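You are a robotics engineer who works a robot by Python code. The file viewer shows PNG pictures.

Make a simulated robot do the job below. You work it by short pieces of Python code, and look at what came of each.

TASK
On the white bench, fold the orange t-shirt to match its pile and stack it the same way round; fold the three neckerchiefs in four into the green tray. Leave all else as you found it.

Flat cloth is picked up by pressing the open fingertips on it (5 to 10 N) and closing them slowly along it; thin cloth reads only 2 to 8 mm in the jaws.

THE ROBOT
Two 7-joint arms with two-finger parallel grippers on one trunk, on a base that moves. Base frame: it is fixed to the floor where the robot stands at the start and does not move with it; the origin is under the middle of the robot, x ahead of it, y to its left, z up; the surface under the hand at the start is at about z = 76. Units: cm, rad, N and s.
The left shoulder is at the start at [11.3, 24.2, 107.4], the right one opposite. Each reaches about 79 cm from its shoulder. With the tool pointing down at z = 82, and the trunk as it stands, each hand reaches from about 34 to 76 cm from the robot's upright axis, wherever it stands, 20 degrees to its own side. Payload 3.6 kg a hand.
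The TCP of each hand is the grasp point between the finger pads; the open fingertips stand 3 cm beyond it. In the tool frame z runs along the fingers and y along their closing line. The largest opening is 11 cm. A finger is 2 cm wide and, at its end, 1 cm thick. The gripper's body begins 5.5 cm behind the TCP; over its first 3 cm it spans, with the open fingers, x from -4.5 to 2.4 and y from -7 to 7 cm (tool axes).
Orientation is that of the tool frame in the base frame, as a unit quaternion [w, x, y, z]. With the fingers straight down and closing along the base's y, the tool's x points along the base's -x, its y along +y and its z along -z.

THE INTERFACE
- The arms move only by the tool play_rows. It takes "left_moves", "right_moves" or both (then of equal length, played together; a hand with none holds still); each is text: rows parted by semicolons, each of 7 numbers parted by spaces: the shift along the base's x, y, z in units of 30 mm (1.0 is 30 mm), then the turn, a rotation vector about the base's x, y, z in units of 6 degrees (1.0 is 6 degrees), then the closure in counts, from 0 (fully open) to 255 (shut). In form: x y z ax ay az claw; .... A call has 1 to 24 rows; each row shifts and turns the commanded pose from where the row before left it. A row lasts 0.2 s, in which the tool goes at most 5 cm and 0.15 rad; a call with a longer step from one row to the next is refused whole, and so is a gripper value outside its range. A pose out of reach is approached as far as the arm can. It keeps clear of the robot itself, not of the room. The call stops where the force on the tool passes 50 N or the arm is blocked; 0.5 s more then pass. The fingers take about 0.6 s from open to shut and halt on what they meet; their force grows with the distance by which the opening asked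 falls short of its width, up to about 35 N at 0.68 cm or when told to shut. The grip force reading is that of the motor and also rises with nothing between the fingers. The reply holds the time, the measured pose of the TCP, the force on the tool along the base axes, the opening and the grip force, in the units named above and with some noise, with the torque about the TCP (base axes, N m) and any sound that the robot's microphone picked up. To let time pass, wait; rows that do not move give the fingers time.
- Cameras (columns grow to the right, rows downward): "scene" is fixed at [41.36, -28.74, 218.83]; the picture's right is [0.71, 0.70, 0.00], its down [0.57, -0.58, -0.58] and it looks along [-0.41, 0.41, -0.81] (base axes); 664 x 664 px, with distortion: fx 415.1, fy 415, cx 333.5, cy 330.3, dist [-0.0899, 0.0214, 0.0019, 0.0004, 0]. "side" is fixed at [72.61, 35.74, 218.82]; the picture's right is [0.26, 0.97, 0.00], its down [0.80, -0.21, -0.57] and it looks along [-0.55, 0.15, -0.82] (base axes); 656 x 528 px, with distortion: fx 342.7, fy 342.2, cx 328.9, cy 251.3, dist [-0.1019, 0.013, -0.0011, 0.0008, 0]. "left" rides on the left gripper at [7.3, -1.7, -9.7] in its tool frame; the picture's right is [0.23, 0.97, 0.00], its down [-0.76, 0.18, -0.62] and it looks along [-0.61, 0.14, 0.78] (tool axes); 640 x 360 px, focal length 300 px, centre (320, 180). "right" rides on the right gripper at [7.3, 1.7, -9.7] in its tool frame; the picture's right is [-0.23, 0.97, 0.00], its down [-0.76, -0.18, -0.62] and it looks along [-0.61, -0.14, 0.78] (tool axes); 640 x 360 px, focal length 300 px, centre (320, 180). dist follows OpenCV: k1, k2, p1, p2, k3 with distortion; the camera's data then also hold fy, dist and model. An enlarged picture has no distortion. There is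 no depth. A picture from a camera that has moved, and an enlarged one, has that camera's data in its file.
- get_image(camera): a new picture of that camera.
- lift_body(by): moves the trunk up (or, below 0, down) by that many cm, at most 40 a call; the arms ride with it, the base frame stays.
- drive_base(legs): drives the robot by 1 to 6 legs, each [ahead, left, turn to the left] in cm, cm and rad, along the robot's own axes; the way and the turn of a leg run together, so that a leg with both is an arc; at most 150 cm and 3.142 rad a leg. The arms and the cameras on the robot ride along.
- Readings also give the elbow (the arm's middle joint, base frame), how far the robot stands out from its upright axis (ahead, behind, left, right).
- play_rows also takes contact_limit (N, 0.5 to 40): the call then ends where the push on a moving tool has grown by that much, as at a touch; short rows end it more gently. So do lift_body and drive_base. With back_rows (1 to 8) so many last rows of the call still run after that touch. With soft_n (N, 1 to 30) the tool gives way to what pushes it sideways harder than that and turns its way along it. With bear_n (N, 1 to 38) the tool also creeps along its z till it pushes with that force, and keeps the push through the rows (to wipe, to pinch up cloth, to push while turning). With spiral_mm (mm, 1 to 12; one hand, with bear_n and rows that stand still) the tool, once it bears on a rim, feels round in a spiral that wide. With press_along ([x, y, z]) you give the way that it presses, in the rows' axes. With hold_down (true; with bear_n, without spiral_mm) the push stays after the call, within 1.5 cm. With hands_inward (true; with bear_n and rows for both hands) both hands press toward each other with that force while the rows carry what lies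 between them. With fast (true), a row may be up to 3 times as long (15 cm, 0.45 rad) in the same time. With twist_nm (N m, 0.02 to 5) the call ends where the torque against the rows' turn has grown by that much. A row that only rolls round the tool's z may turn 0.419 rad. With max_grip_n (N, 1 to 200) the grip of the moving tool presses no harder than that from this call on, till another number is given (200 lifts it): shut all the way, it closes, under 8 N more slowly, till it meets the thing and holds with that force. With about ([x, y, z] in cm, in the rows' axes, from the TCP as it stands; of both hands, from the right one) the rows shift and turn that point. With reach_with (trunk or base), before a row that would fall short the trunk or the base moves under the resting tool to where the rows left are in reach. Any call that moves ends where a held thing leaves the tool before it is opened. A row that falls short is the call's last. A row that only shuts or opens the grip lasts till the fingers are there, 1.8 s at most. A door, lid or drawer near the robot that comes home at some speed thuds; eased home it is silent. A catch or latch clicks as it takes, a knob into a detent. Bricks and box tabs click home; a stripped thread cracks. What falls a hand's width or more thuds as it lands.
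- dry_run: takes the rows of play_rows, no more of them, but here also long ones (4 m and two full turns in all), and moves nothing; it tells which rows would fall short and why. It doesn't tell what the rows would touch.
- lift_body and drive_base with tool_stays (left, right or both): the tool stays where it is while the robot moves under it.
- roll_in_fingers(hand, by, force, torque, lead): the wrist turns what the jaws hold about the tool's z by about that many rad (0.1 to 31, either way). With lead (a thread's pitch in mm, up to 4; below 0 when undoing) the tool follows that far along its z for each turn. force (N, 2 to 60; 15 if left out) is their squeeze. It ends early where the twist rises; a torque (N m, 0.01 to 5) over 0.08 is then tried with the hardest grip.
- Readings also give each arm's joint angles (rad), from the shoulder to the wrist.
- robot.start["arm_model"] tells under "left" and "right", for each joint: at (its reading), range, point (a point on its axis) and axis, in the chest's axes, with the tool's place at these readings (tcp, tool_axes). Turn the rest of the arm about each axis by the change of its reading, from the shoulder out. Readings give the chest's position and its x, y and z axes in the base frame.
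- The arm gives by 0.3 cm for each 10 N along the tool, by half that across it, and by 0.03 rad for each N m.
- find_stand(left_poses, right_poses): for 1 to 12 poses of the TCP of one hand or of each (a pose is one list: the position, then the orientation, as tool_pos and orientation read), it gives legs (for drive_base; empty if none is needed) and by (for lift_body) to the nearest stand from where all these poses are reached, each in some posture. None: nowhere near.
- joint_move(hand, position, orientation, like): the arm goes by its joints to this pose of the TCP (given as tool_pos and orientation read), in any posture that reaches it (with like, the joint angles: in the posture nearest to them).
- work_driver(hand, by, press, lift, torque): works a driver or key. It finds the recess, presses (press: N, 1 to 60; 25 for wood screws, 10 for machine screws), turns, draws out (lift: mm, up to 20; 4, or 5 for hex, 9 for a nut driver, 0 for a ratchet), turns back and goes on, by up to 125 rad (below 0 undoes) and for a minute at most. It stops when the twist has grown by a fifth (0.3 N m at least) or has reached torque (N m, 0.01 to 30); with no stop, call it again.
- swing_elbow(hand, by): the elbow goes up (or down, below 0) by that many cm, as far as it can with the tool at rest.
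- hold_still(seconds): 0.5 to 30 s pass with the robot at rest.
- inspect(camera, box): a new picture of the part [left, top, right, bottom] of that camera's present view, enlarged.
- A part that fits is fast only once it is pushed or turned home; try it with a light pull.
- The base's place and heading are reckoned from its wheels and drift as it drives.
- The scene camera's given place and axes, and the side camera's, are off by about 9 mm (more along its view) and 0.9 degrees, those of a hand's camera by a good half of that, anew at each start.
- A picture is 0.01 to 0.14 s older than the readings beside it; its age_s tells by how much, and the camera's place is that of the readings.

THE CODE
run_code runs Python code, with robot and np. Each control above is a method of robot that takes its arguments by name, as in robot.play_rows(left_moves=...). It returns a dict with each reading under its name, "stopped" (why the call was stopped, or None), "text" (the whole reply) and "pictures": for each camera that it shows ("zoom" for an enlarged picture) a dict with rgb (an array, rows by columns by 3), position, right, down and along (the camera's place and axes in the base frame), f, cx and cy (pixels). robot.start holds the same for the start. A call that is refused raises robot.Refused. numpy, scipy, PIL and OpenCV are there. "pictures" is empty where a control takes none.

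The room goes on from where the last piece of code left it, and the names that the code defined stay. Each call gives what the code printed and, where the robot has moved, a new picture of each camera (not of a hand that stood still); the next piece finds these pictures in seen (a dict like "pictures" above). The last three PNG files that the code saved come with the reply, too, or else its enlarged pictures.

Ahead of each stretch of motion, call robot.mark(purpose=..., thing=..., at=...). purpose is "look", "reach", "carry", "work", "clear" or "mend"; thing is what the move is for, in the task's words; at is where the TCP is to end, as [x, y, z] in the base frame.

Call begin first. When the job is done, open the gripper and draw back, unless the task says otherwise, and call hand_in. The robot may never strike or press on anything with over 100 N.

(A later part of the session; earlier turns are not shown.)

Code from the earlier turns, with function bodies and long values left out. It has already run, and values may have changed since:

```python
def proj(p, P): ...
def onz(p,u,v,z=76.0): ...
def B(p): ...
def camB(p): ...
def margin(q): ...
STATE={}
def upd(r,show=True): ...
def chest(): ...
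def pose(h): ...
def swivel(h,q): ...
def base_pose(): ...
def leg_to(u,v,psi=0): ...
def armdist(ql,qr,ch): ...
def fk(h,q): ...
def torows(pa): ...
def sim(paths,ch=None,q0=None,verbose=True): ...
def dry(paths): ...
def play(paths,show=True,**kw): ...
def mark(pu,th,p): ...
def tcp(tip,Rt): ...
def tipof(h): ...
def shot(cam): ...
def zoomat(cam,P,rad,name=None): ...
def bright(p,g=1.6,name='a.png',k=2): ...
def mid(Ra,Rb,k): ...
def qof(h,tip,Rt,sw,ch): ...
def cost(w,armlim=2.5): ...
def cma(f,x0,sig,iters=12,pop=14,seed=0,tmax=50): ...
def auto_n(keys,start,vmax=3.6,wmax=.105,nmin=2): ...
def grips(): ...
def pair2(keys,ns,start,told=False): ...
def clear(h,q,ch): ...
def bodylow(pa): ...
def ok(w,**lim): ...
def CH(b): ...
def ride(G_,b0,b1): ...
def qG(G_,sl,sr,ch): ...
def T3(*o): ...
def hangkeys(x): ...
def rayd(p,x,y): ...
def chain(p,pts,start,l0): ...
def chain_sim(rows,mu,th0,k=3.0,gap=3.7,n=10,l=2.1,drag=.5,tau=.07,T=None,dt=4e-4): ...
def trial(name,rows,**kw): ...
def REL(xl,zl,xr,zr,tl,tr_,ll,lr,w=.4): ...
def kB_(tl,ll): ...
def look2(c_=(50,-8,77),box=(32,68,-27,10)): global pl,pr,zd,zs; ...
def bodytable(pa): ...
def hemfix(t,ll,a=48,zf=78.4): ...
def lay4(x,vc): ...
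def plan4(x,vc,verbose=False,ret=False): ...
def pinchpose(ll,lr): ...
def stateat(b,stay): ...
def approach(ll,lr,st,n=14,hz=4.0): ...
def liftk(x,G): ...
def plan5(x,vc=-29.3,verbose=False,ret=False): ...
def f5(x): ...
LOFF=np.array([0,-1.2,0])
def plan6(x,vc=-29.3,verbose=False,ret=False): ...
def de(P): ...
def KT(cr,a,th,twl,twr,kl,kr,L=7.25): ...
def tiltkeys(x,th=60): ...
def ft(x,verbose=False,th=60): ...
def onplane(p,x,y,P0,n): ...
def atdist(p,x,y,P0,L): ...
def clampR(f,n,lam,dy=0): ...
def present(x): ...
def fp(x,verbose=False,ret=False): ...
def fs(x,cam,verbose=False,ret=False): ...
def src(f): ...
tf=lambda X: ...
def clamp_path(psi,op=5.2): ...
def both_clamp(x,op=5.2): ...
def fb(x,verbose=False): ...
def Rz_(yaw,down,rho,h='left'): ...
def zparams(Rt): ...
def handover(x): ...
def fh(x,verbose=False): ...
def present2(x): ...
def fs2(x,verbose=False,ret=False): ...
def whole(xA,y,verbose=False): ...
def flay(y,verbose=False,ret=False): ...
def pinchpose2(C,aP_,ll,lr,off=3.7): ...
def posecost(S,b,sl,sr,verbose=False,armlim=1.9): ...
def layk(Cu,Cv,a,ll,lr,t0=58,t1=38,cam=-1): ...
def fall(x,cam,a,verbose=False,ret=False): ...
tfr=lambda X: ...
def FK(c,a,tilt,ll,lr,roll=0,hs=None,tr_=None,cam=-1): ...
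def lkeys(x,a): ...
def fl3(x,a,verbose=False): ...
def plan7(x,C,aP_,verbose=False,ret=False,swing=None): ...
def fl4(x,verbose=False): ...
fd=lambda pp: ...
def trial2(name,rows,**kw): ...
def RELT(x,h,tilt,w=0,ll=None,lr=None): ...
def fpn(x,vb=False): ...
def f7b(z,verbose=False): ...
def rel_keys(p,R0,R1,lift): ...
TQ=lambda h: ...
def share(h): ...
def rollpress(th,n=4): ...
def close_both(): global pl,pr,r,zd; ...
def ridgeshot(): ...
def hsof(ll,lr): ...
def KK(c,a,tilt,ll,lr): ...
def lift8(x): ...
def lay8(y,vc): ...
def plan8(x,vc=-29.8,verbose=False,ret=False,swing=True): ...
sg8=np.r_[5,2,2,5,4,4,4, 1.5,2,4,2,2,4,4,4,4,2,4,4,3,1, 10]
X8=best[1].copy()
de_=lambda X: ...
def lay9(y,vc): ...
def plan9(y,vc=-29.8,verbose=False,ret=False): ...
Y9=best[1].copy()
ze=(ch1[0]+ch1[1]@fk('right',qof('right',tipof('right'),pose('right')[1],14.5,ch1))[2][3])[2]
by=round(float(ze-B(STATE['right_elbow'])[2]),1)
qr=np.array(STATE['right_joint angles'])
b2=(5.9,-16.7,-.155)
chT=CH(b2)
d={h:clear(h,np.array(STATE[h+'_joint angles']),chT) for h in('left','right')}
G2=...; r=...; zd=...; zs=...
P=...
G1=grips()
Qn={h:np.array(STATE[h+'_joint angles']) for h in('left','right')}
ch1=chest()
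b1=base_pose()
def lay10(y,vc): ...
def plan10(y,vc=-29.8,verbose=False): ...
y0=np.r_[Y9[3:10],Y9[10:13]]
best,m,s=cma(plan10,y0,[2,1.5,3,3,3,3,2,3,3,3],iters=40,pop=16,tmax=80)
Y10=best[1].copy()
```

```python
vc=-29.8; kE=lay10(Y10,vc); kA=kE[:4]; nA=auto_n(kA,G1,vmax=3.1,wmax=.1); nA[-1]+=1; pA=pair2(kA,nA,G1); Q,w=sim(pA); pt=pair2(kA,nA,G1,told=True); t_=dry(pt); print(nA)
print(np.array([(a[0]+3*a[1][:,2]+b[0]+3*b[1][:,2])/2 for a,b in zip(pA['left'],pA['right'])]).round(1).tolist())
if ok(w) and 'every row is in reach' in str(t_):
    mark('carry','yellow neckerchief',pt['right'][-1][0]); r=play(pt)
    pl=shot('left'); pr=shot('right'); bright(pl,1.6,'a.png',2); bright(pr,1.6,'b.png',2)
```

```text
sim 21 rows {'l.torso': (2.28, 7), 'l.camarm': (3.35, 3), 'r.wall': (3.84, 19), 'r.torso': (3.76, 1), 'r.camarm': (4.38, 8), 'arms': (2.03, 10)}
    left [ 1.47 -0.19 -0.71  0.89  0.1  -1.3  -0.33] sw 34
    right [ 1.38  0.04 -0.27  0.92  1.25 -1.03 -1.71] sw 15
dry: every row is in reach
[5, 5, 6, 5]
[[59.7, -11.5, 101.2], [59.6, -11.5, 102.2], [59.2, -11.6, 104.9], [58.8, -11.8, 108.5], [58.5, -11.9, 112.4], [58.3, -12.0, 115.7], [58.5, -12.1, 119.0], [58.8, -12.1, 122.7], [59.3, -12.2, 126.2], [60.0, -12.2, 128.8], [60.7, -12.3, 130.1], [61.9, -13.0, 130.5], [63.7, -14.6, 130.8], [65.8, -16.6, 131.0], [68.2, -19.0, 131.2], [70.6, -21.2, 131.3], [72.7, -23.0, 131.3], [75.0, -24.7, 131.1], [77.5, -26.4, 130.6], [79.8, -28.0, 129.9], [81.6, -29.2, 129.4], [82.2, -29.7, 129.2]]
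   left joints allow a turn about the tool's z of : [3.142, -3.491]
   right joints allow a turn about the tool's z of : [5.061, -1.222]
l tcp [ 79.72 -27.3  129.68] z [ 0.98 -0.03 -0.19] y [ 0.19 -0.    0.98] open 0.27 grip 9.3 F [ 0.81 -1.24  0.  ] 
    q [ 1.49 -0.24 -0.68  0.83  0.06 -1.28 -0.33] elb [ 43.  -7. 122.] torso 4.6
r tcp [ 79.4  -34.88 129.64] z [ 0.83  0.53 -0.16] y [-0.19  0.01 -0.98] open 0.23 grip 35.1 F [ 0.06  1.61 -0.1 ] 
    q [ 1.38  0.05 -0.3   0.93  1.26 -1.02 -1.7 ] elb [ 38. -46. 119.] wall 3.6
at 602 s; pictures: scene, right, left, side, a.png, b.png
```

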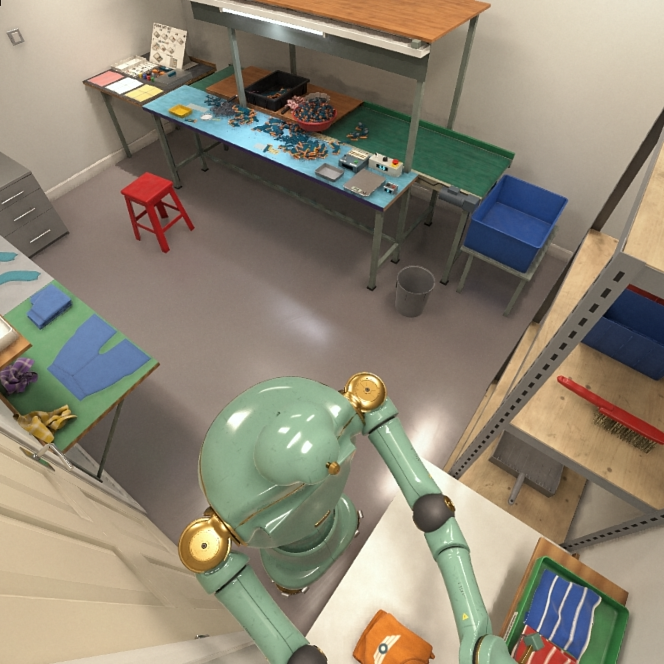

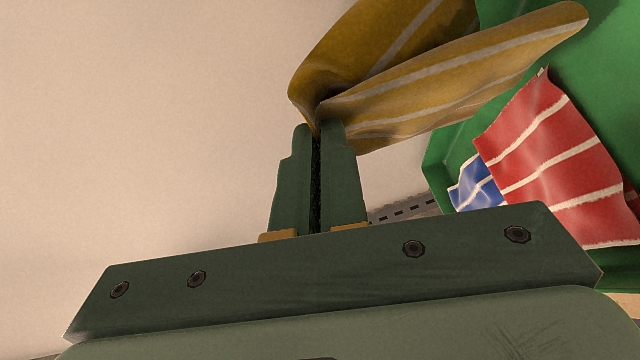

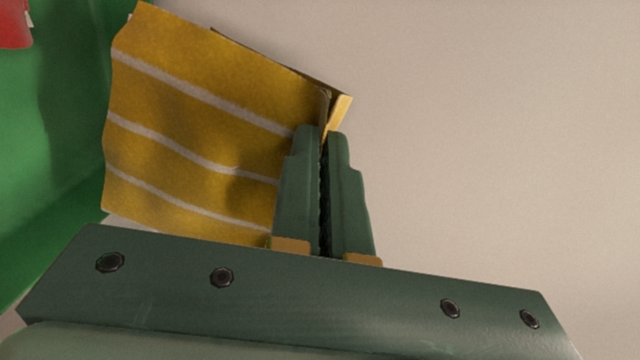

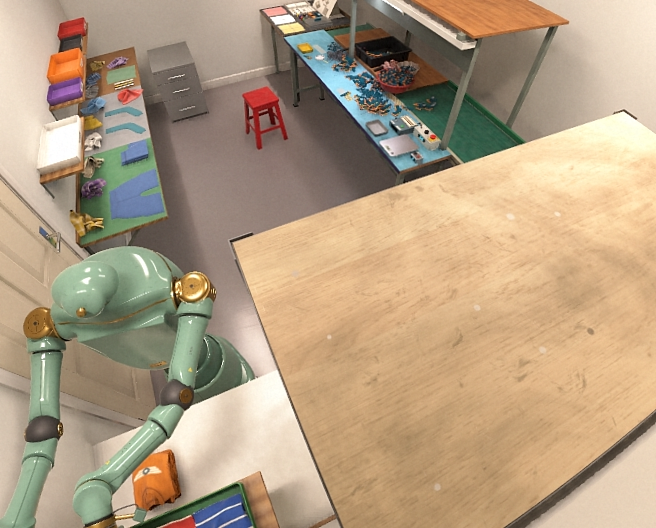

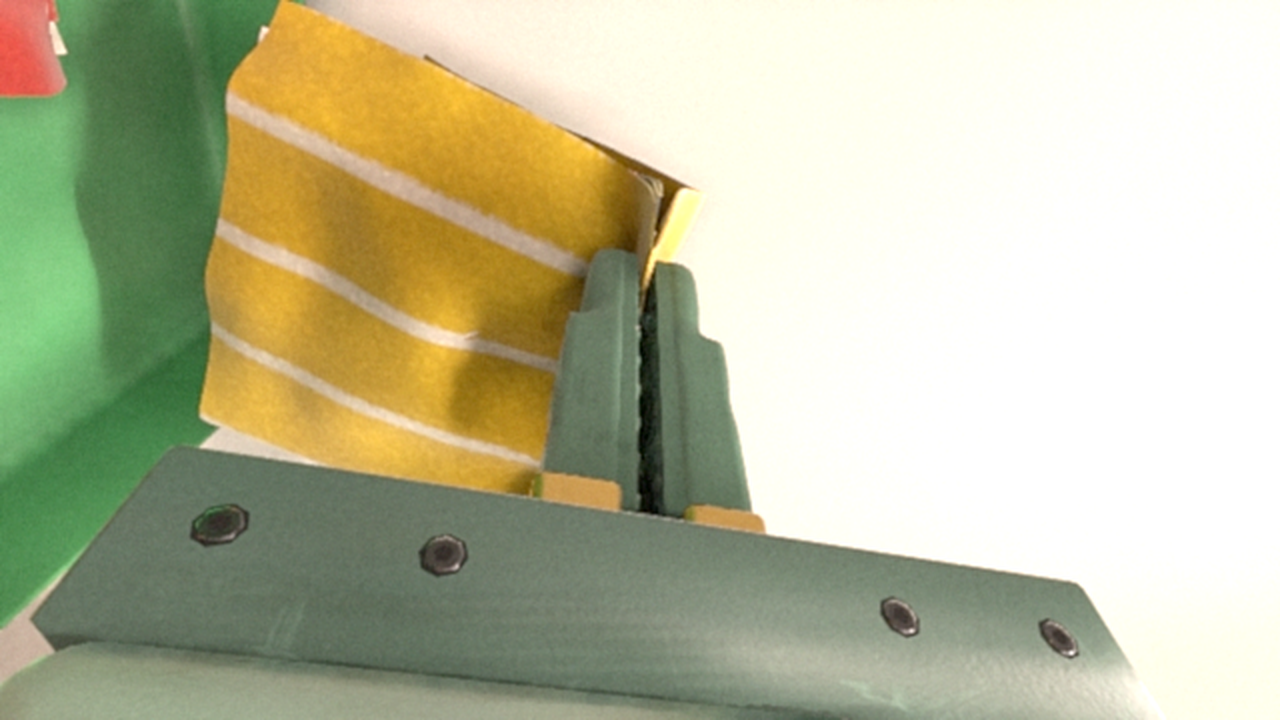

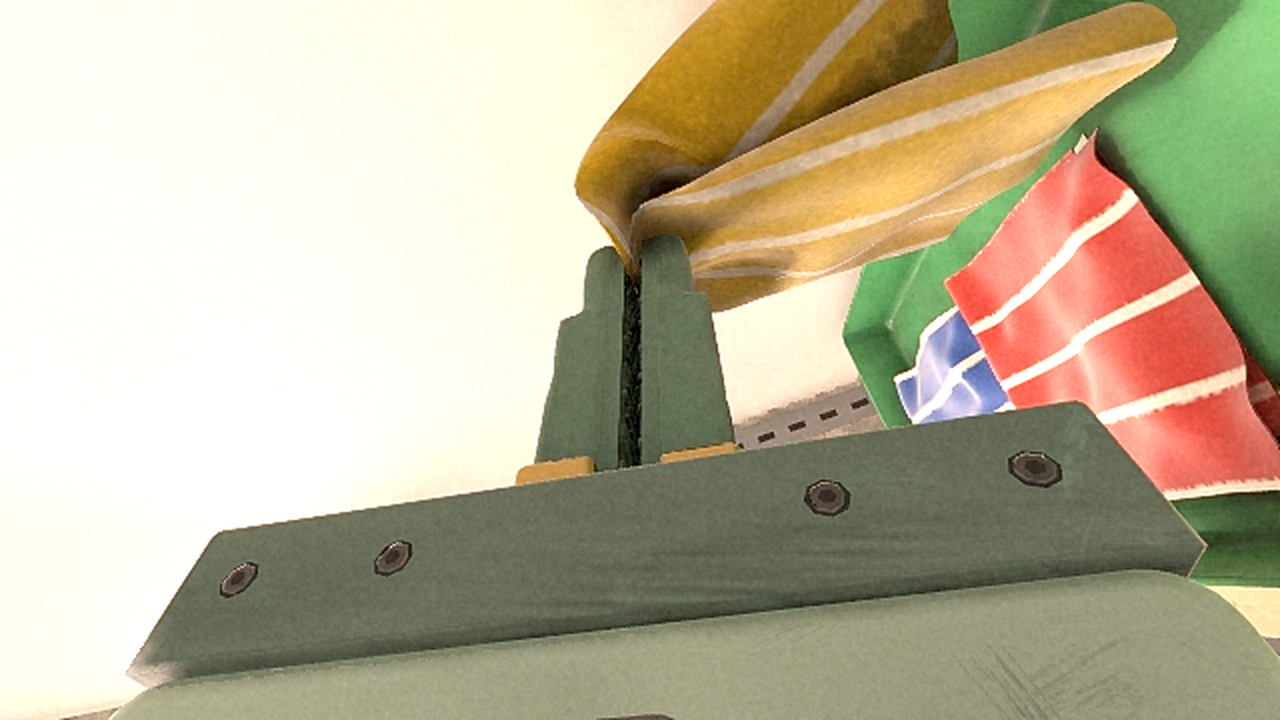

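```python
pl2=dict(pl); pl2['position']=pl['position']-LOFF; G1=grips(); print(G1[0],G1[1])
for nm,a_,b_ in(('near right corner',(203,415),(1176,42)),('near s3 end',(212,328),(1057,141)),('near s2 end',(218,226),(975,208)),('red far right corner',(64,88),(1097,130))):
    print(nm,T3((pl2,*a_),(pr,*b_)))
for x,y in((0,478),(100,412),(200,345)): print('floor/end wall',np.round(onz(pl2,x/2,y/2,111.8),1))
for x,y in((0,620),(100,535),(215,428)): print('end rim',np.round(onz(pl2,x/2,y/2,116),1))
for x,y in((185,0),(205,70),(225,150)): print('floor/back wall',np.round(onz(pl2,x/2,y/2,111.8),1))
for x,y in((1137,197),(1198,280),(1245,372),(1280,450)): print('red side',np.round(onz(pr,x/2,y/2,113),1))
print('near left corner',atdist(pl2,283,2,G1[0]+[0,2.5,0],12.2), 'near s1',atdist(pl2,228,100,G1[0]+[0,-.8,0],12.6))
zl=camB(robot.inspect(camera='left',box=[0,0,400,225])['pictures']['zoom']); bright(zl,1.5,'a.png',2)
```

```text
[ 81.68 -26.17 129.3 ] [ 81.4  -33.6  129.26]
near right corner (array([ 81.36, -34.9 , 117.23]), [0.38, 0.38])
near s3 end (array([ 81.95, -31.57, 117.84]), [0.35, 0.35])
near s2 end (array([ 82.43, -28.22, 118.55]), [0.43, 0.43])
red far right corner (array([ 84.22, -26.74, 113.03]), [0.33, 0.33])
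floor/end wall [ 78.5 -37.5 111.8]
floor/end wall [ 81.8 -37.8 111.8]
floor/end wall [ 86.4 -38.2 111.8]
end rim [ 74.8 -36.9 116. ]
end rim [ 77.6 -37.2 116. ]
end rim [ 82.2 -37.2 116. ]
floor/back wall [ 89.8 -25.7 111.8]
floor/back wall [ 89.9 -27.9 111.8]
floor/back wall [ 90.  -30.9 111.8]
red side [ 82. -26. 113.]
red side [ 78.7 -25.9 113. ]
red side [ 75.6 -25.2 113. ]
red side [ 73.2 -24.5 113. ]
near left corner (array([ 70.6, -18.6, 129.5]), array([ 86.2, -23.6, 118. ])) near s1 (array([ 71.7, -19.3, 128.4]), array([ 84.7, -26. , 117.1]))
at 602 s; pictures: a.png
```

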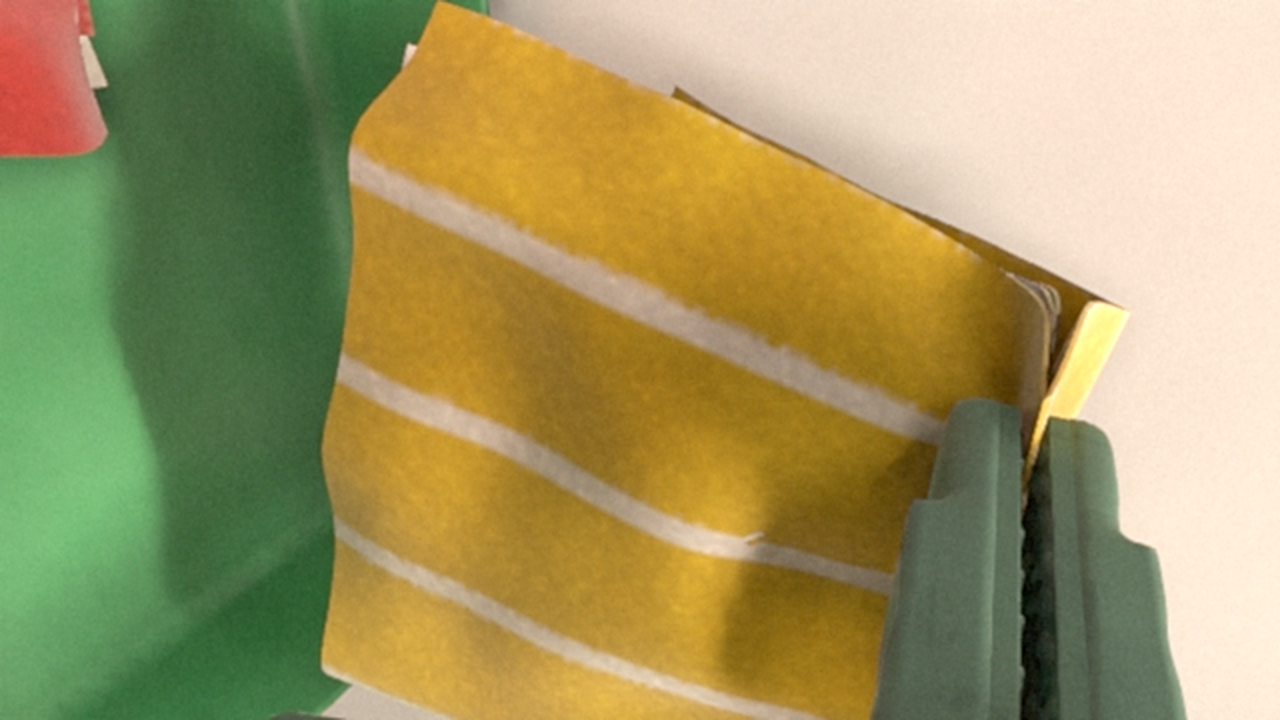

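```python
MU=np.repeat([.25,.5,1.],4); TH_=np.tile([0.,.3,.7,1.3],3)
C_={'slow':[(-.35,-.75)]*4+[(-.9,-.85)]*5+[(-.8,-.7)]*3+[(-.8,-.25)]*4,'B':[(-3.6,-3.3),(-3.2,-3.6),(-2.2,-2.8),(-2.4,-1.7)],'A':[(-6.3,-5.3),(-2.3,-4.1),(-2.8,-2.)],'A2':[(-6.3,-5.3),(0,0),(0,0),(-1.2,-2),(-1.2,-2),(-1.4,-1),(-1.4,-1)],'A3':[(-7.3,-6.3),(-1.5,-3.1),(-2.6,-2.)],'A4':[(-5,-5.3),(-3.4,-4.1),(-3,-2.)],'A5':[(-6.3,-5.8),(-1.5,-1.6),(-1.,-2),(-2.6,-2.)]}
def trial3(name,rows,**kw):
    X,fl=chain_sim(np.array(rows,float),MU,TH_,n=7,l=1.75,**kw); e=X[:,-1]-X[:,-2]
    print(name.ljust(6),'flare',fl[:4].round(0),'| ok',''.join('+' if v>1 else '-' for v in e[:,0]),'edge-hand',(X[:,-1,0]-X[:,0,0]).round(1))
for kw in(dict(gap=1.2,k=4),dict(gap=2.2,k=4),dict(gap=1.2,k=14)):
    print(kw)
    for n_,rows in C_.items(): trial3(n_,rows,**kw)
```

```text
{'gap': 1.2, 'k': 4}
slow   flare [-0.  8. 18. 33.] | ok ----++--+++- edge-hand [ 3.8  4.6  6.3  7.  11.  11.1  7.2  7.2 11.2 11.2 11.1  9.1]
B      flare [-0.  8. 18. 33.] | ok +++-+++-++++ edge-hand [ 8.8 10.9 11.6  6.4  7.6 11.6 11.7  7.8  7.9 11.7 11.6 11.5]
A      flare [-0.  8. 18. 33.] | ok +++-++++++++ edge-hand [10.8 10.1 11.6  7.5 11.2 10.9 11.5 11.3 11.6 11.5 11.3 11.5]
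A2     flare [-0.  8. 18. 33.] | ok +++-++++++++ edge-hand [ 7.3  9.1 10.3  6.5  8.2  9.4  9.8 10.2  9.1 10.3 10.3 10.3]
A3     flare [-0.  8. 18. 33.] | ok +++-++++++++ edge-hand [10.7  9.  11.2  7.6 11.5 11.  11.3 11.2 11.6 11.  11.1 10.9]
A4     flare [-0.  8. 18. 33.] | ok ++--+++-++++ edge-hand [11.3 11.4  7.6  7.3 11.6 11.7 11.7  7.8 11.7 11.7 11.7 10.1]
A5     flare [-0.  8. 18. 33.] | ok ++--++++++++ edge-hand [ 7.5  8.8  7.6  7.6  9.3 10.2 11.1 11.2 10.4 11.2 11.1 10.6]
{'gap': 2.2, 'k': 4}
slow   flare [-0.  8. 18. 33.] | ok ----+++-++++ edge-hand [ 3.5  3.2  4.4  5.9  9.  10.4 10.1  6.7  9.3 10.6 10.2  9.6]
B      flare [-0.  8. 18. 33.] | ok +++-+++-++++ edge-hand [ 9.6 10.3 10.6  4.3  7.5 10.1 11.1  7.2  8.2 10.1 11.3 10.3]
A      flare [-0.  8. 18. 33.] | ok ++++++++++++ edge-hand [ 9.2  9.6 10.  10.4  7.   9.8 10.4 10.4  7.3 10.1 11.  10.5]
A2     flare [-0.  8. 18. 33.] | ok ++++++++++++ edge-hand [ 8.5  9.4  9.7 10.2  6.3  9.1  9.7 10.1  6.8  9.2 10.2 10.2]
A3     flare [-0.  8. 18. 33.] | ok ++++++++++++ edge-hand [ 8.9 10.3  9.5 10.   6.1 10.6 10.1 10.3  6.7 10.8 10.8 10.5]
A4     flare [-0.  8. 18. 33.] | ok +++-++++++++ edge-hand [10.1 11.  10.7  6.9  6.3 11.1 11.1 11.   7.2 11.3 11.2 10.9]
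A5     flare [-0.  8. 18. 33.] | ok ++++++++++++ edge-hand [ 9.   9.9  9.1 10.   5.8 10.1 10.  10.   6.5 10.4 10.7 10.3]
{'gap': 1.2, 'k': 14}
slow   flare [-0. 11. 26. 51.] | ok +---++++++++ edge-hand [11.2  1.   4.1  6.9 11.1 11.1 11.  10.8 10.9 10.6 10.8 10.6]
B      flare [-0. 11. 26. 51.] | ok +++-++++++++ edge-hand [11.7 11.7 11.7  6.3 10.2 11.7 11.7 11.6 10.  11.8 11.7 11.5]
A      flare [-0. 11. 26. 51.] | ok +++-++++++++ edge-hand [11.7 11.7 11.7  6.8 11.6 11.7 11.7 11.6 11.8 11.8 11.7 11.6]
A2     flare [-0. 11. 26. 51.] | ok +++-++++++++ edge-hand [11.7 11.7 11.6  6.  10.4 11.5 11.7 11.5 11.  11.7 11.1 11.5]
A3     flare [-0. 11. 26. 51.] | ok +++-++++++++ edge-hand [11.7 11.7 11.7  7.2 11.7 11.7 11.7 11.6 11.8 11.8 11.7 11.4]
A4     flare [-0. 11. 26. 51.] | ok +++-++++++++ edge-hand [11.7 11.7 11.7  7.1 11.8 11.7 11.7 11.6 11.8 11.8 11.7 11.4]
A5     flare [-0. 11. 26. 51.] | ok +++-++++++++ edge-hand [11.6 11.7 11.7  6.9 10.4 11.7 11.7 11.6 11.3 11.8 11.7 11.4]
at 602 s; pictures: none, as the robot has not moved
```

```python
G1=grips(); Qn={h:np.array(STATE[h+'_joint angles']) for h in('left','right')}; ch1=chest(); vc=-30.0
def lay11(y):
    a,l0,r0,l3,r3,l4,r4,t0,t1,t2,t3,t4=y; f=lambda k,p,q:p+(q-p)*k
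    return [KK([84.3,vc,125.9],a,t0,l0,r0),KK([79.3,vc,121.3],a*.7,t1,f(.4,l0,l3),f(.4,r0,r3)),KK([76.3,vc,117.7],a*.5,t2,f(.8,l0,l3),f(.8,r0,r3)),KK([74.7,vc,115.6],a*.4,t3,l3,r3),KK([72.9,vc,114.1],a*.3,t4,l4,r4)]
def plan11(y,verbose=False):
    kE=lay11(y); p2=pair2(kE,[2,4,3,2,2],G1); Q2,w2=sim(p2,ch=ch1,q0=Qn,verbose=verbose); w2=dict(w2); bl=[min(bodylow(p2[h][a:b]) for h in p2) for a,b in((3,7),(7,10),(10,12),(12,14))]
    if verbose: print('bodylow',bl)
    a,l0,r0,l3,r3,l4,r4,t0,t1,t2,t3,t4=y
    for h in 'lr': w2[h+'.shelf']=(w2[h+'.shelf'][0]+.3,0)
    reg=.02*a**2+.001*((l0-13)**2+(l3-13)**2+(l4-13)**2+(r0-38)**2+(r3-38)**2+(r4-38)**2)*.7+.003*(t0-70)**2+.05*max(0,t0-t1-21)**2+.05*max(0,t1-t2-16)**2+.05*max(0,t2-t3-8)**2+.01*max(0,28-t4)**2+.05*max(0,t4-t3)**2+.05*max(0,t3-t2)**2
    return cost(w2,armlim=1.8)+reg+sum(max(0,m-b)**2*2 for b,m in zip(bl,(3.6,3.,2.5,1.7)))+100*max(0,.17-w2['l.jl'][0])**2
y0=[-1.3,-3,32,-14,33,-17,34,69,49,35,29,25]; print(plan11(y0,True))
best,m,s=cma(plan11,y0,[1.5,3,3,3,3,3,3,3,3,2,2,1.5],iters=45,pop=16,tmax=90); Y11=best[1].copy(); print(round(best[0],2),Y11); plan11(Y11,True)
```

```text
sim 13 rows {'l.shelf': (3.29, 12), 'l.torso': (4.06, 13), 'l.camarm': (3.53, 13), 'l.jl': (0.09, 13), 'r.wall': (3.67, 13), 'r.shelf': (2.57, 12), 'r.q4': (0.25, 3), 'arms': (3.69, 1)}
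    left [ 1.36 -0.31 -0.15  0.89  0.78 -2.02 -0.43] sw 0
    right [ 1.41  0.05 -0.35  0.77  1.56 -1.89 -0.89] sw 20
bodylow [3.97, 3.23, 3.03, 2.82]
14.545100000000005
1.89 [ -1.18 -16.43  28.36 -11.95  32.63 -16.03  31.76  71.12  50.06  35.77  32.63  28.24]
sim 13 rows {'l.shelf': (3.2, 12), 'l.torso': (4.63, 13), 'l.camarm': (3.38, 13), 'l.turn': (-0.0, 2), 'r.wall': (3.35, 13), 'r.shelf': (2.44, 11), 'arms': (4.45, 1)}
    left [ 1.33 -0.26 -0.3   0.97  0.86 -1.99 -0.37] sw 8
    right [ 1.36  0.07 -0.36  0.89  1.51 -1.87 -0.86] sw 20
bodylow [3.85, 3.16, 2.82, 2.73]
at 602 s; pictures: none, as the robot has not moved
```

```python
Y11=np.array([-1.2,-8,29.5,-12.5,32,-15.5,32,72,51,36,31.5,27.5]); plan11(Y11,True); kE=lay11(Y11); t_=dry(pair2(kE,[3,4,3,2,2],G1,told=True))
pA=pair2(kE[:1],[4],G1); Q,w=sim(pA); pt=pair2(kE[:1],[4],G1,told=True)
if ok(w) and 'every row is in reach' in str(t_):
    mark('carry','yellow neckerchief',pt['right'][-1][0]); r=play(pt)
    pl=shot('left'); pr=shot('right'); bright(pl,1.6,'a.png',2); bright(pr,1.6,'b.png',2)
```

```text
sim 13 rows {'l.shelf': (3.24, 12), 'l.torso': (4.15, 13), 'l.camarm': (3.46, 13), 'l.jl': (0.1, 13), 'r.wall': (3.38, 13), 'r.shelf': (2.56, 12), 'arms': (3.85, 1)}
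    left [ 1.33 -0.3  -0.22  0.94  0.79 -2.01 -0.4 ] sw 3
    right [ 1.37  0.07 -0.36  0.87  1.52 -1.88 -0.86] sw 20
bodylow [3.73, 3.11, 2.91, 2.76]
dry: every row is in reach
sim 4 rows {'l.camarm': (4.99, 1), 'r.wall': (3.9, 1), 'arms': (3.76, 1)}
    left [ 1.51 -0.19 -0.64  0.72  0.25 -1.11 -0.53] sw 31
    right [ 1.49 -0.01 -0.32  0.64  1.21 -0.97 -1.72] sw 17
   left joints allow a turn about the tool's z of : [2.793, -3.665]
   right joints allow a turn about the tool's z of : [4.887, -1.222]
l tcp [ 82.41 -27.3  126.54] z [ 0.94 -0.16 -0.3 ] y [ 0.31 -0.01  0.95] open 0.27 grip 9.5 F [ 1.14 -1.09 -0.3 ] 
    q [ 1.54 -0.23 -0.65  0.65  0.22 -1.07 -0.53] elb [ 44.  -6. 123.] torso 4.9
r tcp [ 82.28 -34.81 126.54] z [ 0.84  0.47 -0.26] y [-0.3   0.   -0.95] open 0.23 grip 35.5 F [-0.39  1.38 -0.1 ] 
    q [ 1.49 -0.01 -0.32  0.64  1.21 -0.96 -1.73] elb [ 39. -45. 122.] wall 5.5
at 604 s; pictures: scene, right, left, side, a.png, b.png
```

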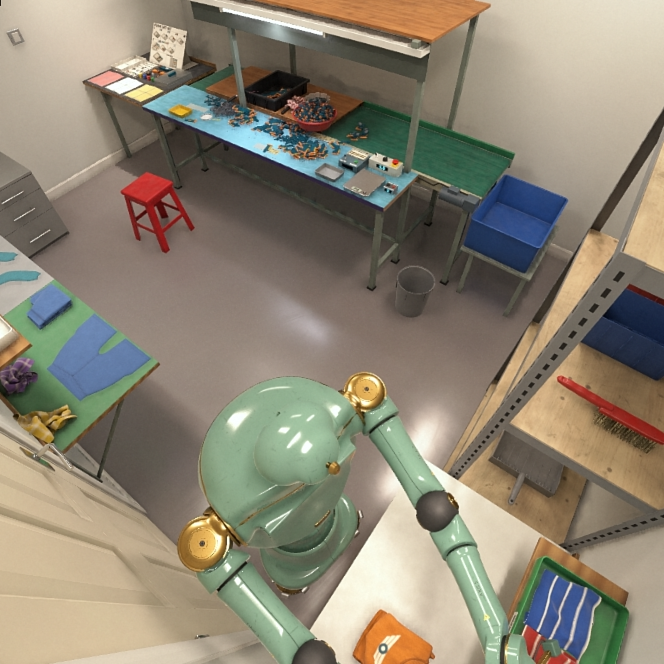

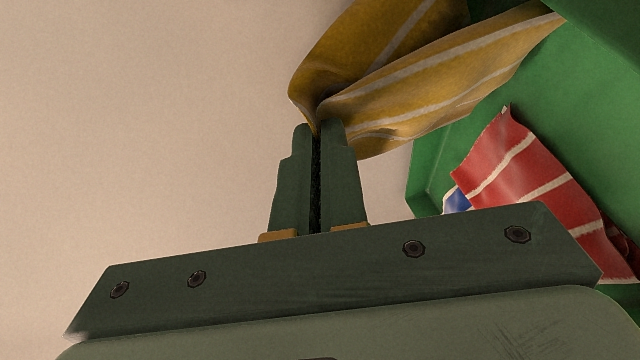

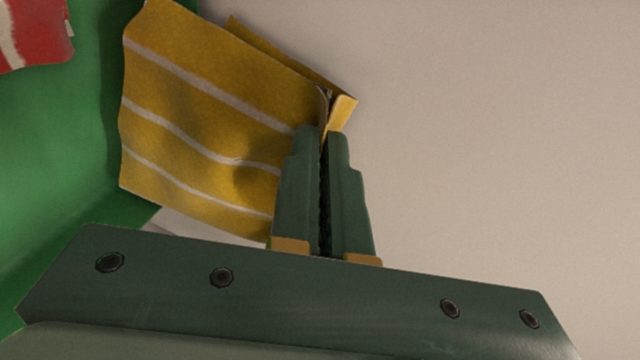

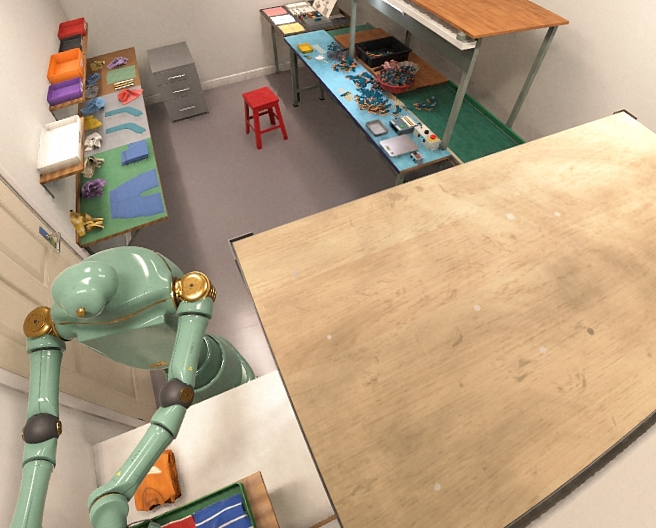

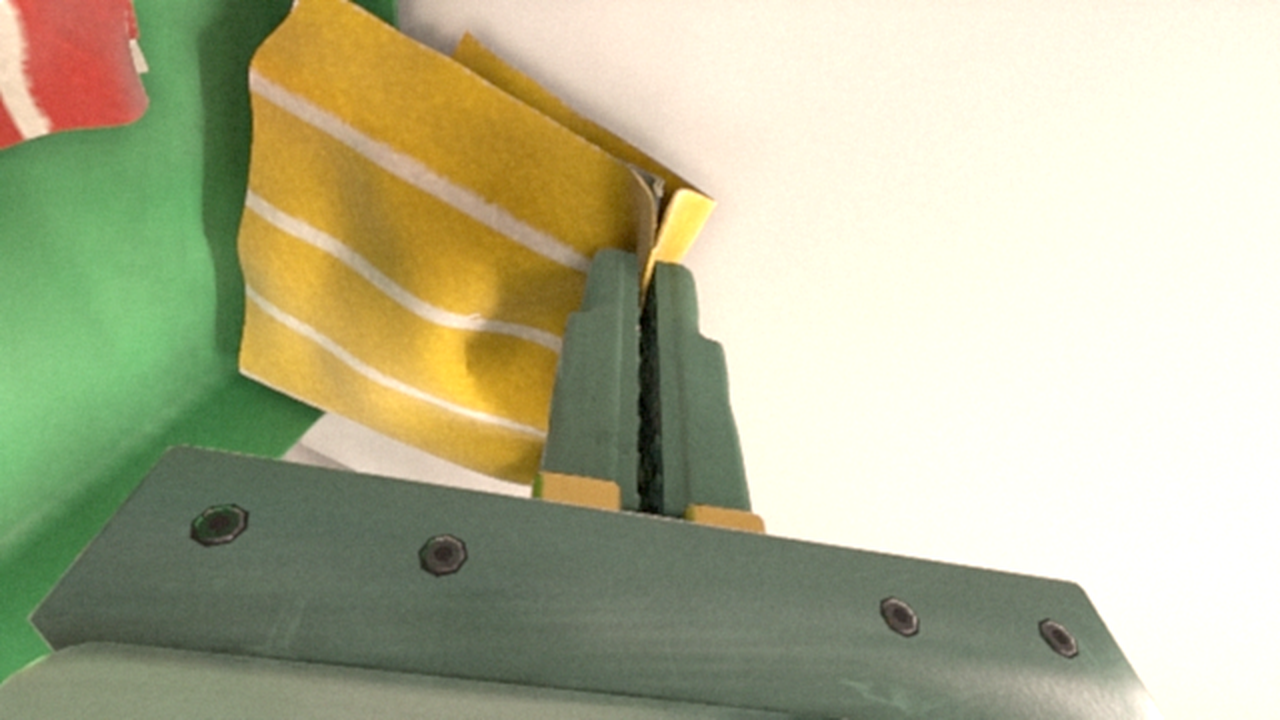

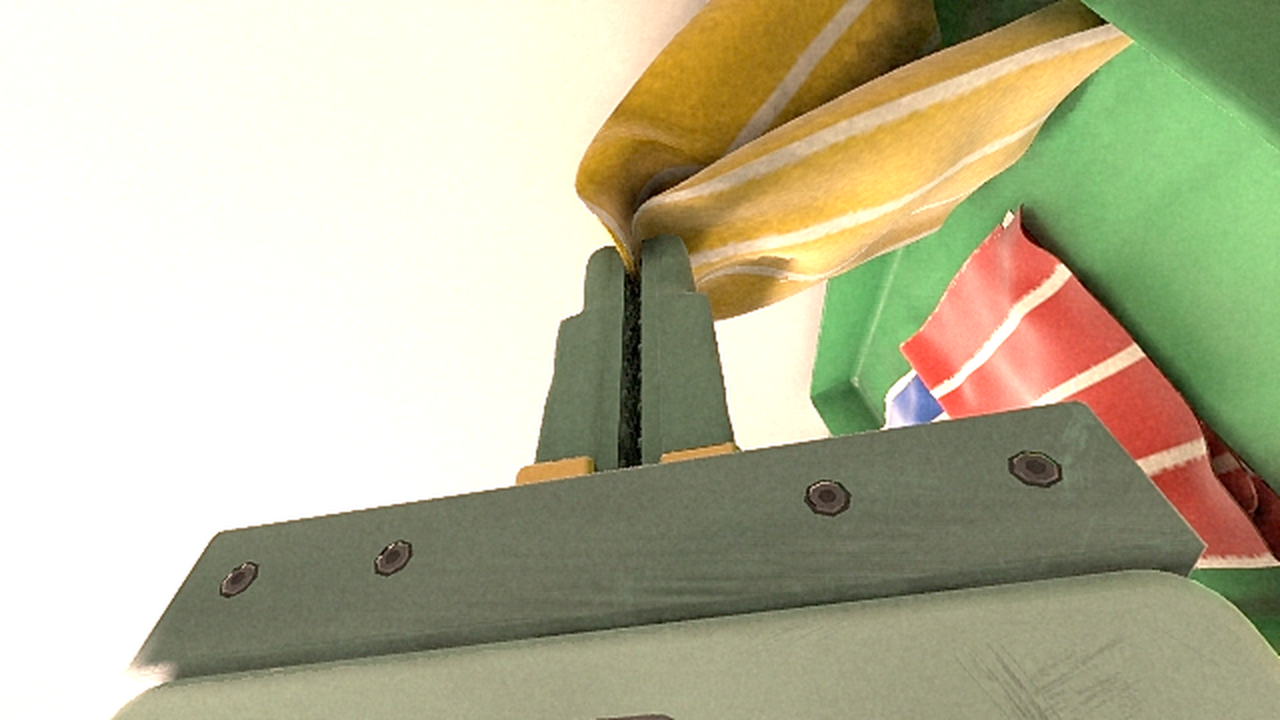

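```python
pl2=dict(pl); pl2['position']=pl['position']-LOFF; G2=grips(); print(G2[0],G2[1])
for nm,a_,b_ in(('near s3 end',(246,287),(1037,126)),('near s2 end',(247,197),(945,212)),('red far right corner',(148,105),(1021,210))): print(nm,T3((pl2,*a_),(pr,*b_)))
S3=T3((pl2,246,287),(pr,1037,126))[0]; print('right corner',atdist(pl2,240,372,S3,3.2))
print('rim',[np.round(onz(pr,x/2,y/2,116),1) for x,y in((1085,3),(1135,42),(1275,145))],[np.round(onz(pl2,x/2,y/2,116),1) for x,y in((325,412),(285,453),(30,665))])
ppF=pair2(kE[1:4],[1,1,1],G2,told=True); print(torows(ppF['left'])); print(torows(ppF['right'])); t_=dry(ppF)
fine=pair2(kE[1:4],[4,3,2],G2); Q,w=sim(fine)
# corner-cut path: moving average over a row
def smooth(pa):
    return [((pa[i-2][0]+pa[i+2][0])/2,mid(pa[i-2][1],pa[i+2][1],.5),255) for i in range(2,len(pa)-2)]
print(bodylow(smooth(fine['left'])),bodylow(smooth(fine['right'])))
# if the turn lagged the shift by a third of a row
print([bodylow([(fine[h][i][0],fine[h][max(0,i-1)][1],255) for i in range(len(fine[h]))]) for h in fine])
```

```text
[ 84.29 -26.42 125.93] [ 84.3  -33.67 125.91]
near s3 end (array([ 84.15, -31.75, 114.53]), [0.39, 0.39])
near s2 end (array([ 84.54, -28.23, 115.62]), [0.65, 0.65])
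red far right corner (array([ 84.36, -26.66, 112.9 ]), [0.26, 0.26])
right corner (array([ 81.4, -32.2, 116.1]), array([ 82.6, -34.5, 114.3]))
rim [array([ 84. , -36.2, 116. ]), array([ 82.7, -36.2, 116. ]), array([ 79.8, -36.3, 116. ])] [array([ 83.9, -37.2, 116. ]), array([ 81.9, -37.2, 116. ]), array([ 74.1, -35.6, 116. ])]
['-1.5130 -0.2138 -1.3332 -0.6324 3.4655 -0.1641 255', '-0.8701 -0.1237 -1.0851 -0.5802 2.4413 -0.1673 255', '-0.4874 -0.0697 -0.6734 -0.2350 0.7231 -0.0634 255']
['-1.5327 -0.2480 -1.3129 -0.3969 3.5574 0.1937 255', '-0.8456 -0.1496 -1.0820 -0.2444 2.4909 0.1548 255', '-0.4764 -0.0828 -0.6734 -0.0431 0.7520 0.0663 255']
dry: every row is in reach
sim 9 rows {'l.shelf': (3.34, 9), 'l.torso': (4.29, 9), 'l.camarm': (3.69, 9), 'l.jl': (0.11, 9), 'r.wall': (3.86, 9), 'r.shelf': (2.57, 9), 'arms': (4.26, 1)}
    left [ 1.4  -0.29 -0.27  0.84  0.72 -1.91 -0.44] sw 7
    right [ 1.42  0.05 -0.36  0.79  1.46 -1.78 -0.97] sw 20
3.6 2.88
[3.2, 2.57]
at 604 s; pictures: scene, side
```

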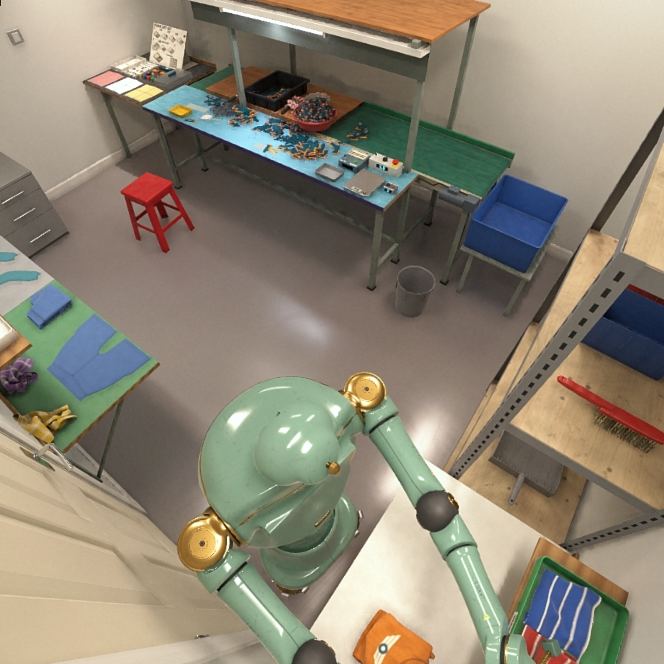

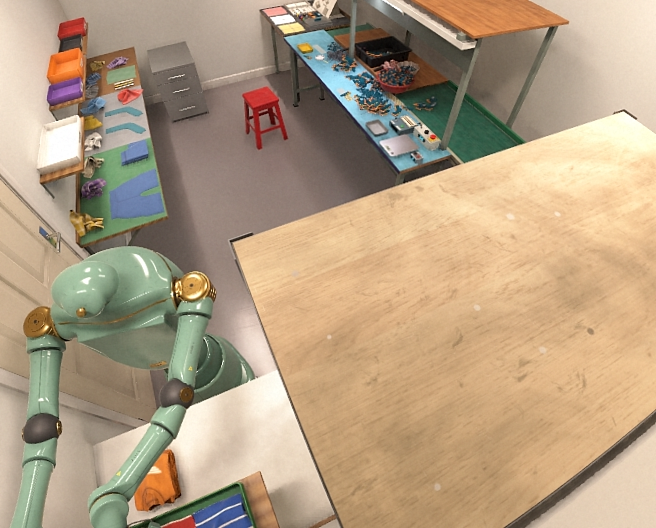

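```python
vc=-29.6; kE=lay11(Y11); ppF=pair2(kE[1:4],[1,1,1],G2,told=True); Q,w=sim(pair2(kE[1:4],[4,3,2],G2))
if ok(w):
    mark('carry','yellow neckerchief',ppF['right'][-1][0]); r=play(ppF,fast=True)
    pl=shot('left'); pr=shot('right'); bright(pl,1.6,'a.png',2); bright(pr,1.6,'b.png',2); print(grips()[:2])
```

```text
sim 9 rows {'l.shelf': (3.34, 9), 'l.torso': (4.38, 9), 'l.camarm': (3.66, 9), 'l.jl': (0.12, 9), 'r.wall': (4.05, 9), 'r.shelf': (2.52, 9), 'arms': (4.26, 1)}
    left [ 1.39 -0.29 -0.26  0.86  0.72 -1.92 -0.44] sw 7
    right [ 1.42  0.04 -0.36  0.79  1.46 -1.78 -0.97] sw 20
   left joints allow a turn about the tool's z of : [2.618, -3.491]
   right joints allow a turn about the tool's z of : [4.014, -1.92]
l tcp [ 73.76 -26.81 117.25] z [ 0.51 -0.21 -0.83] y [ 0.85 -0.01  0.52] open 0.27 grip 9.3 F [ 0.61 -0.6  -0.4 ] 
    q [ 1.44 -0.28 -0.34  0.79  0.76 -1.87 -0.42] elb [ 43.  -7. 121.] shelf 3.4
r tcp [ 73.56 -34.49 117.32] z [ 0.45  0.52 -0.72] y [-0.85  0.01 -0.52] open 0.22 grip 35.3 F [0.11 0.69 0.2 ] 
    q [ 1.41  0.04 -0.34  0.8   1.45 -1.78 -0.96] elb [ 38. -46. 120.] shelf 2.6
(array([ 74.78, -26.04, 115.59]), array([ 74.64, -33.23, 115.58]))
at 605 s; pictures: scene, right, left, side, a.png, b.png
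```

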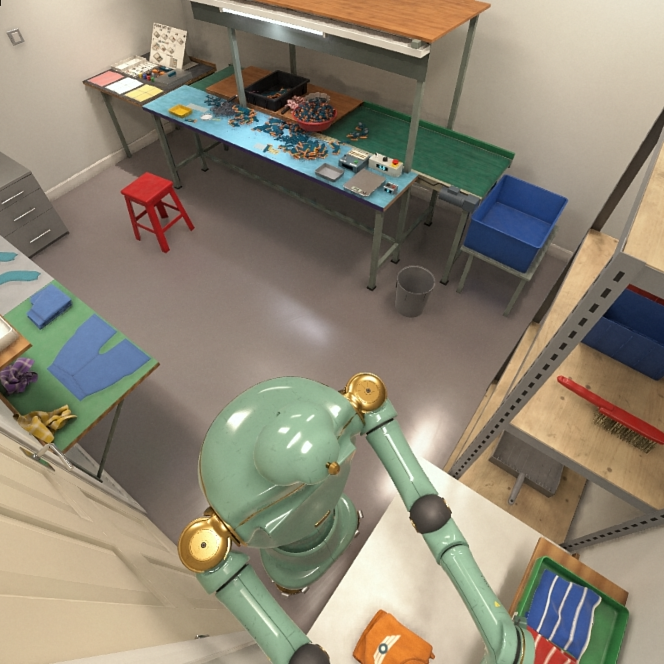

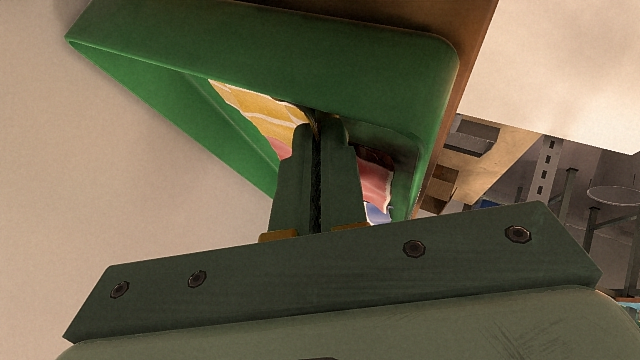

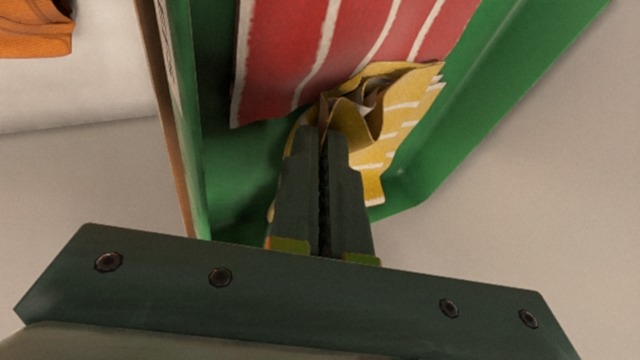

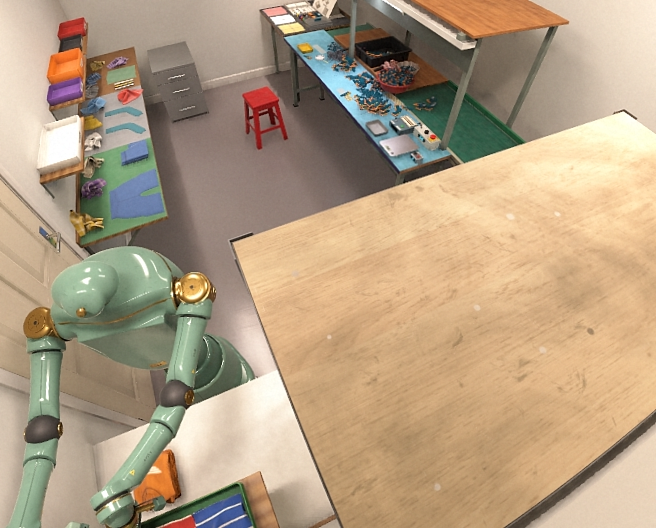

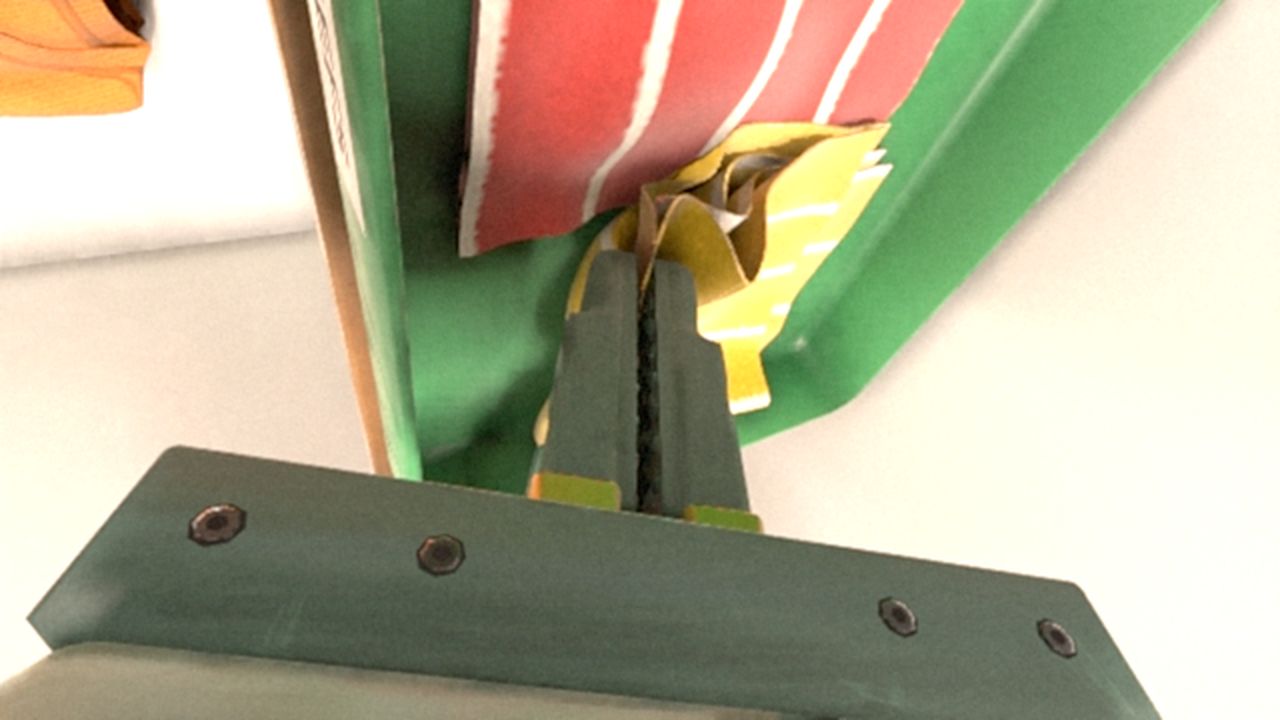

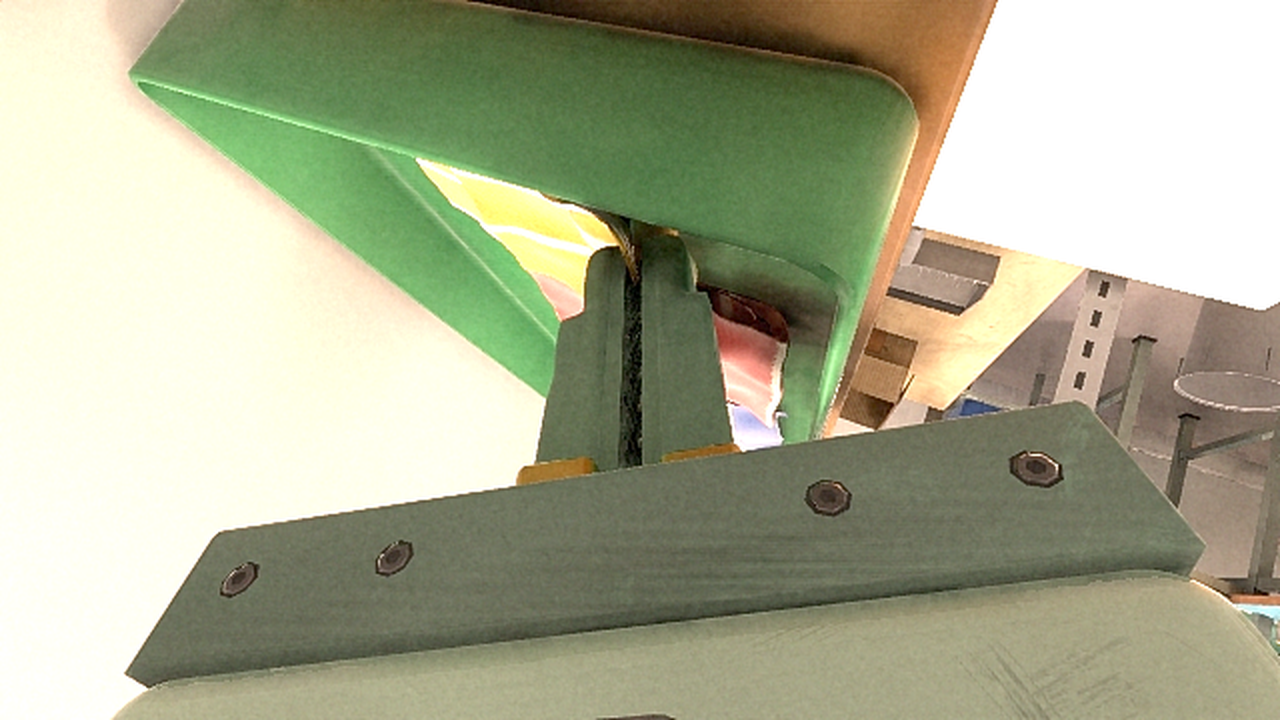

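```python
zl=camB(robot.inspect(camera='left',box=[240,40,480,220])['pictures']['zoom']); bright(zl,1.45,'a.png',2); print(zl['rgb'].shape)
zl3=camB(robot.inspect(camera='left',box=[300,50,460,140])['pictures']['zoom']); bright(zl3,1.45,'c.png',2)
zr=camB(robot.inspect(camera='right',box=[190,65,350,165])['pictures']['zoom']); bright(zr,1.2,'b.png',2)
pl2=dict(pl); pl2['position']=pl['position']-LOFF
for nm,x,y,z_ in(('far-left corner',890,124,113.3),('inner corner',892,166,113),('s1 end',835,208,112.8),('s2 end',793,270,112.6),('s3 end',765,330,112.6),('far-right corner',770,405,114),('tray floor corner',800,345,111.8)): print(nm,np.round(onz(pl2,x/2,y/2,z_),1))
```

```text
(360, 640, 3)
far-left corner [ 84.  -23.9 113.3]
inner corner [ 85.9 -25.7 113. ]
s1 end [ 84.5 -27.4 112.8]
s2 end [ 84.4 -30.5 112.6]
s3 end [ 84.9 -34.2 112.6]
far-right corner [ 86.5 -38.9 114. ]
tray floor corner [ 89.8 -38.1 111.8]
at 605 s; pictures: a.png, c.png, b.png
```

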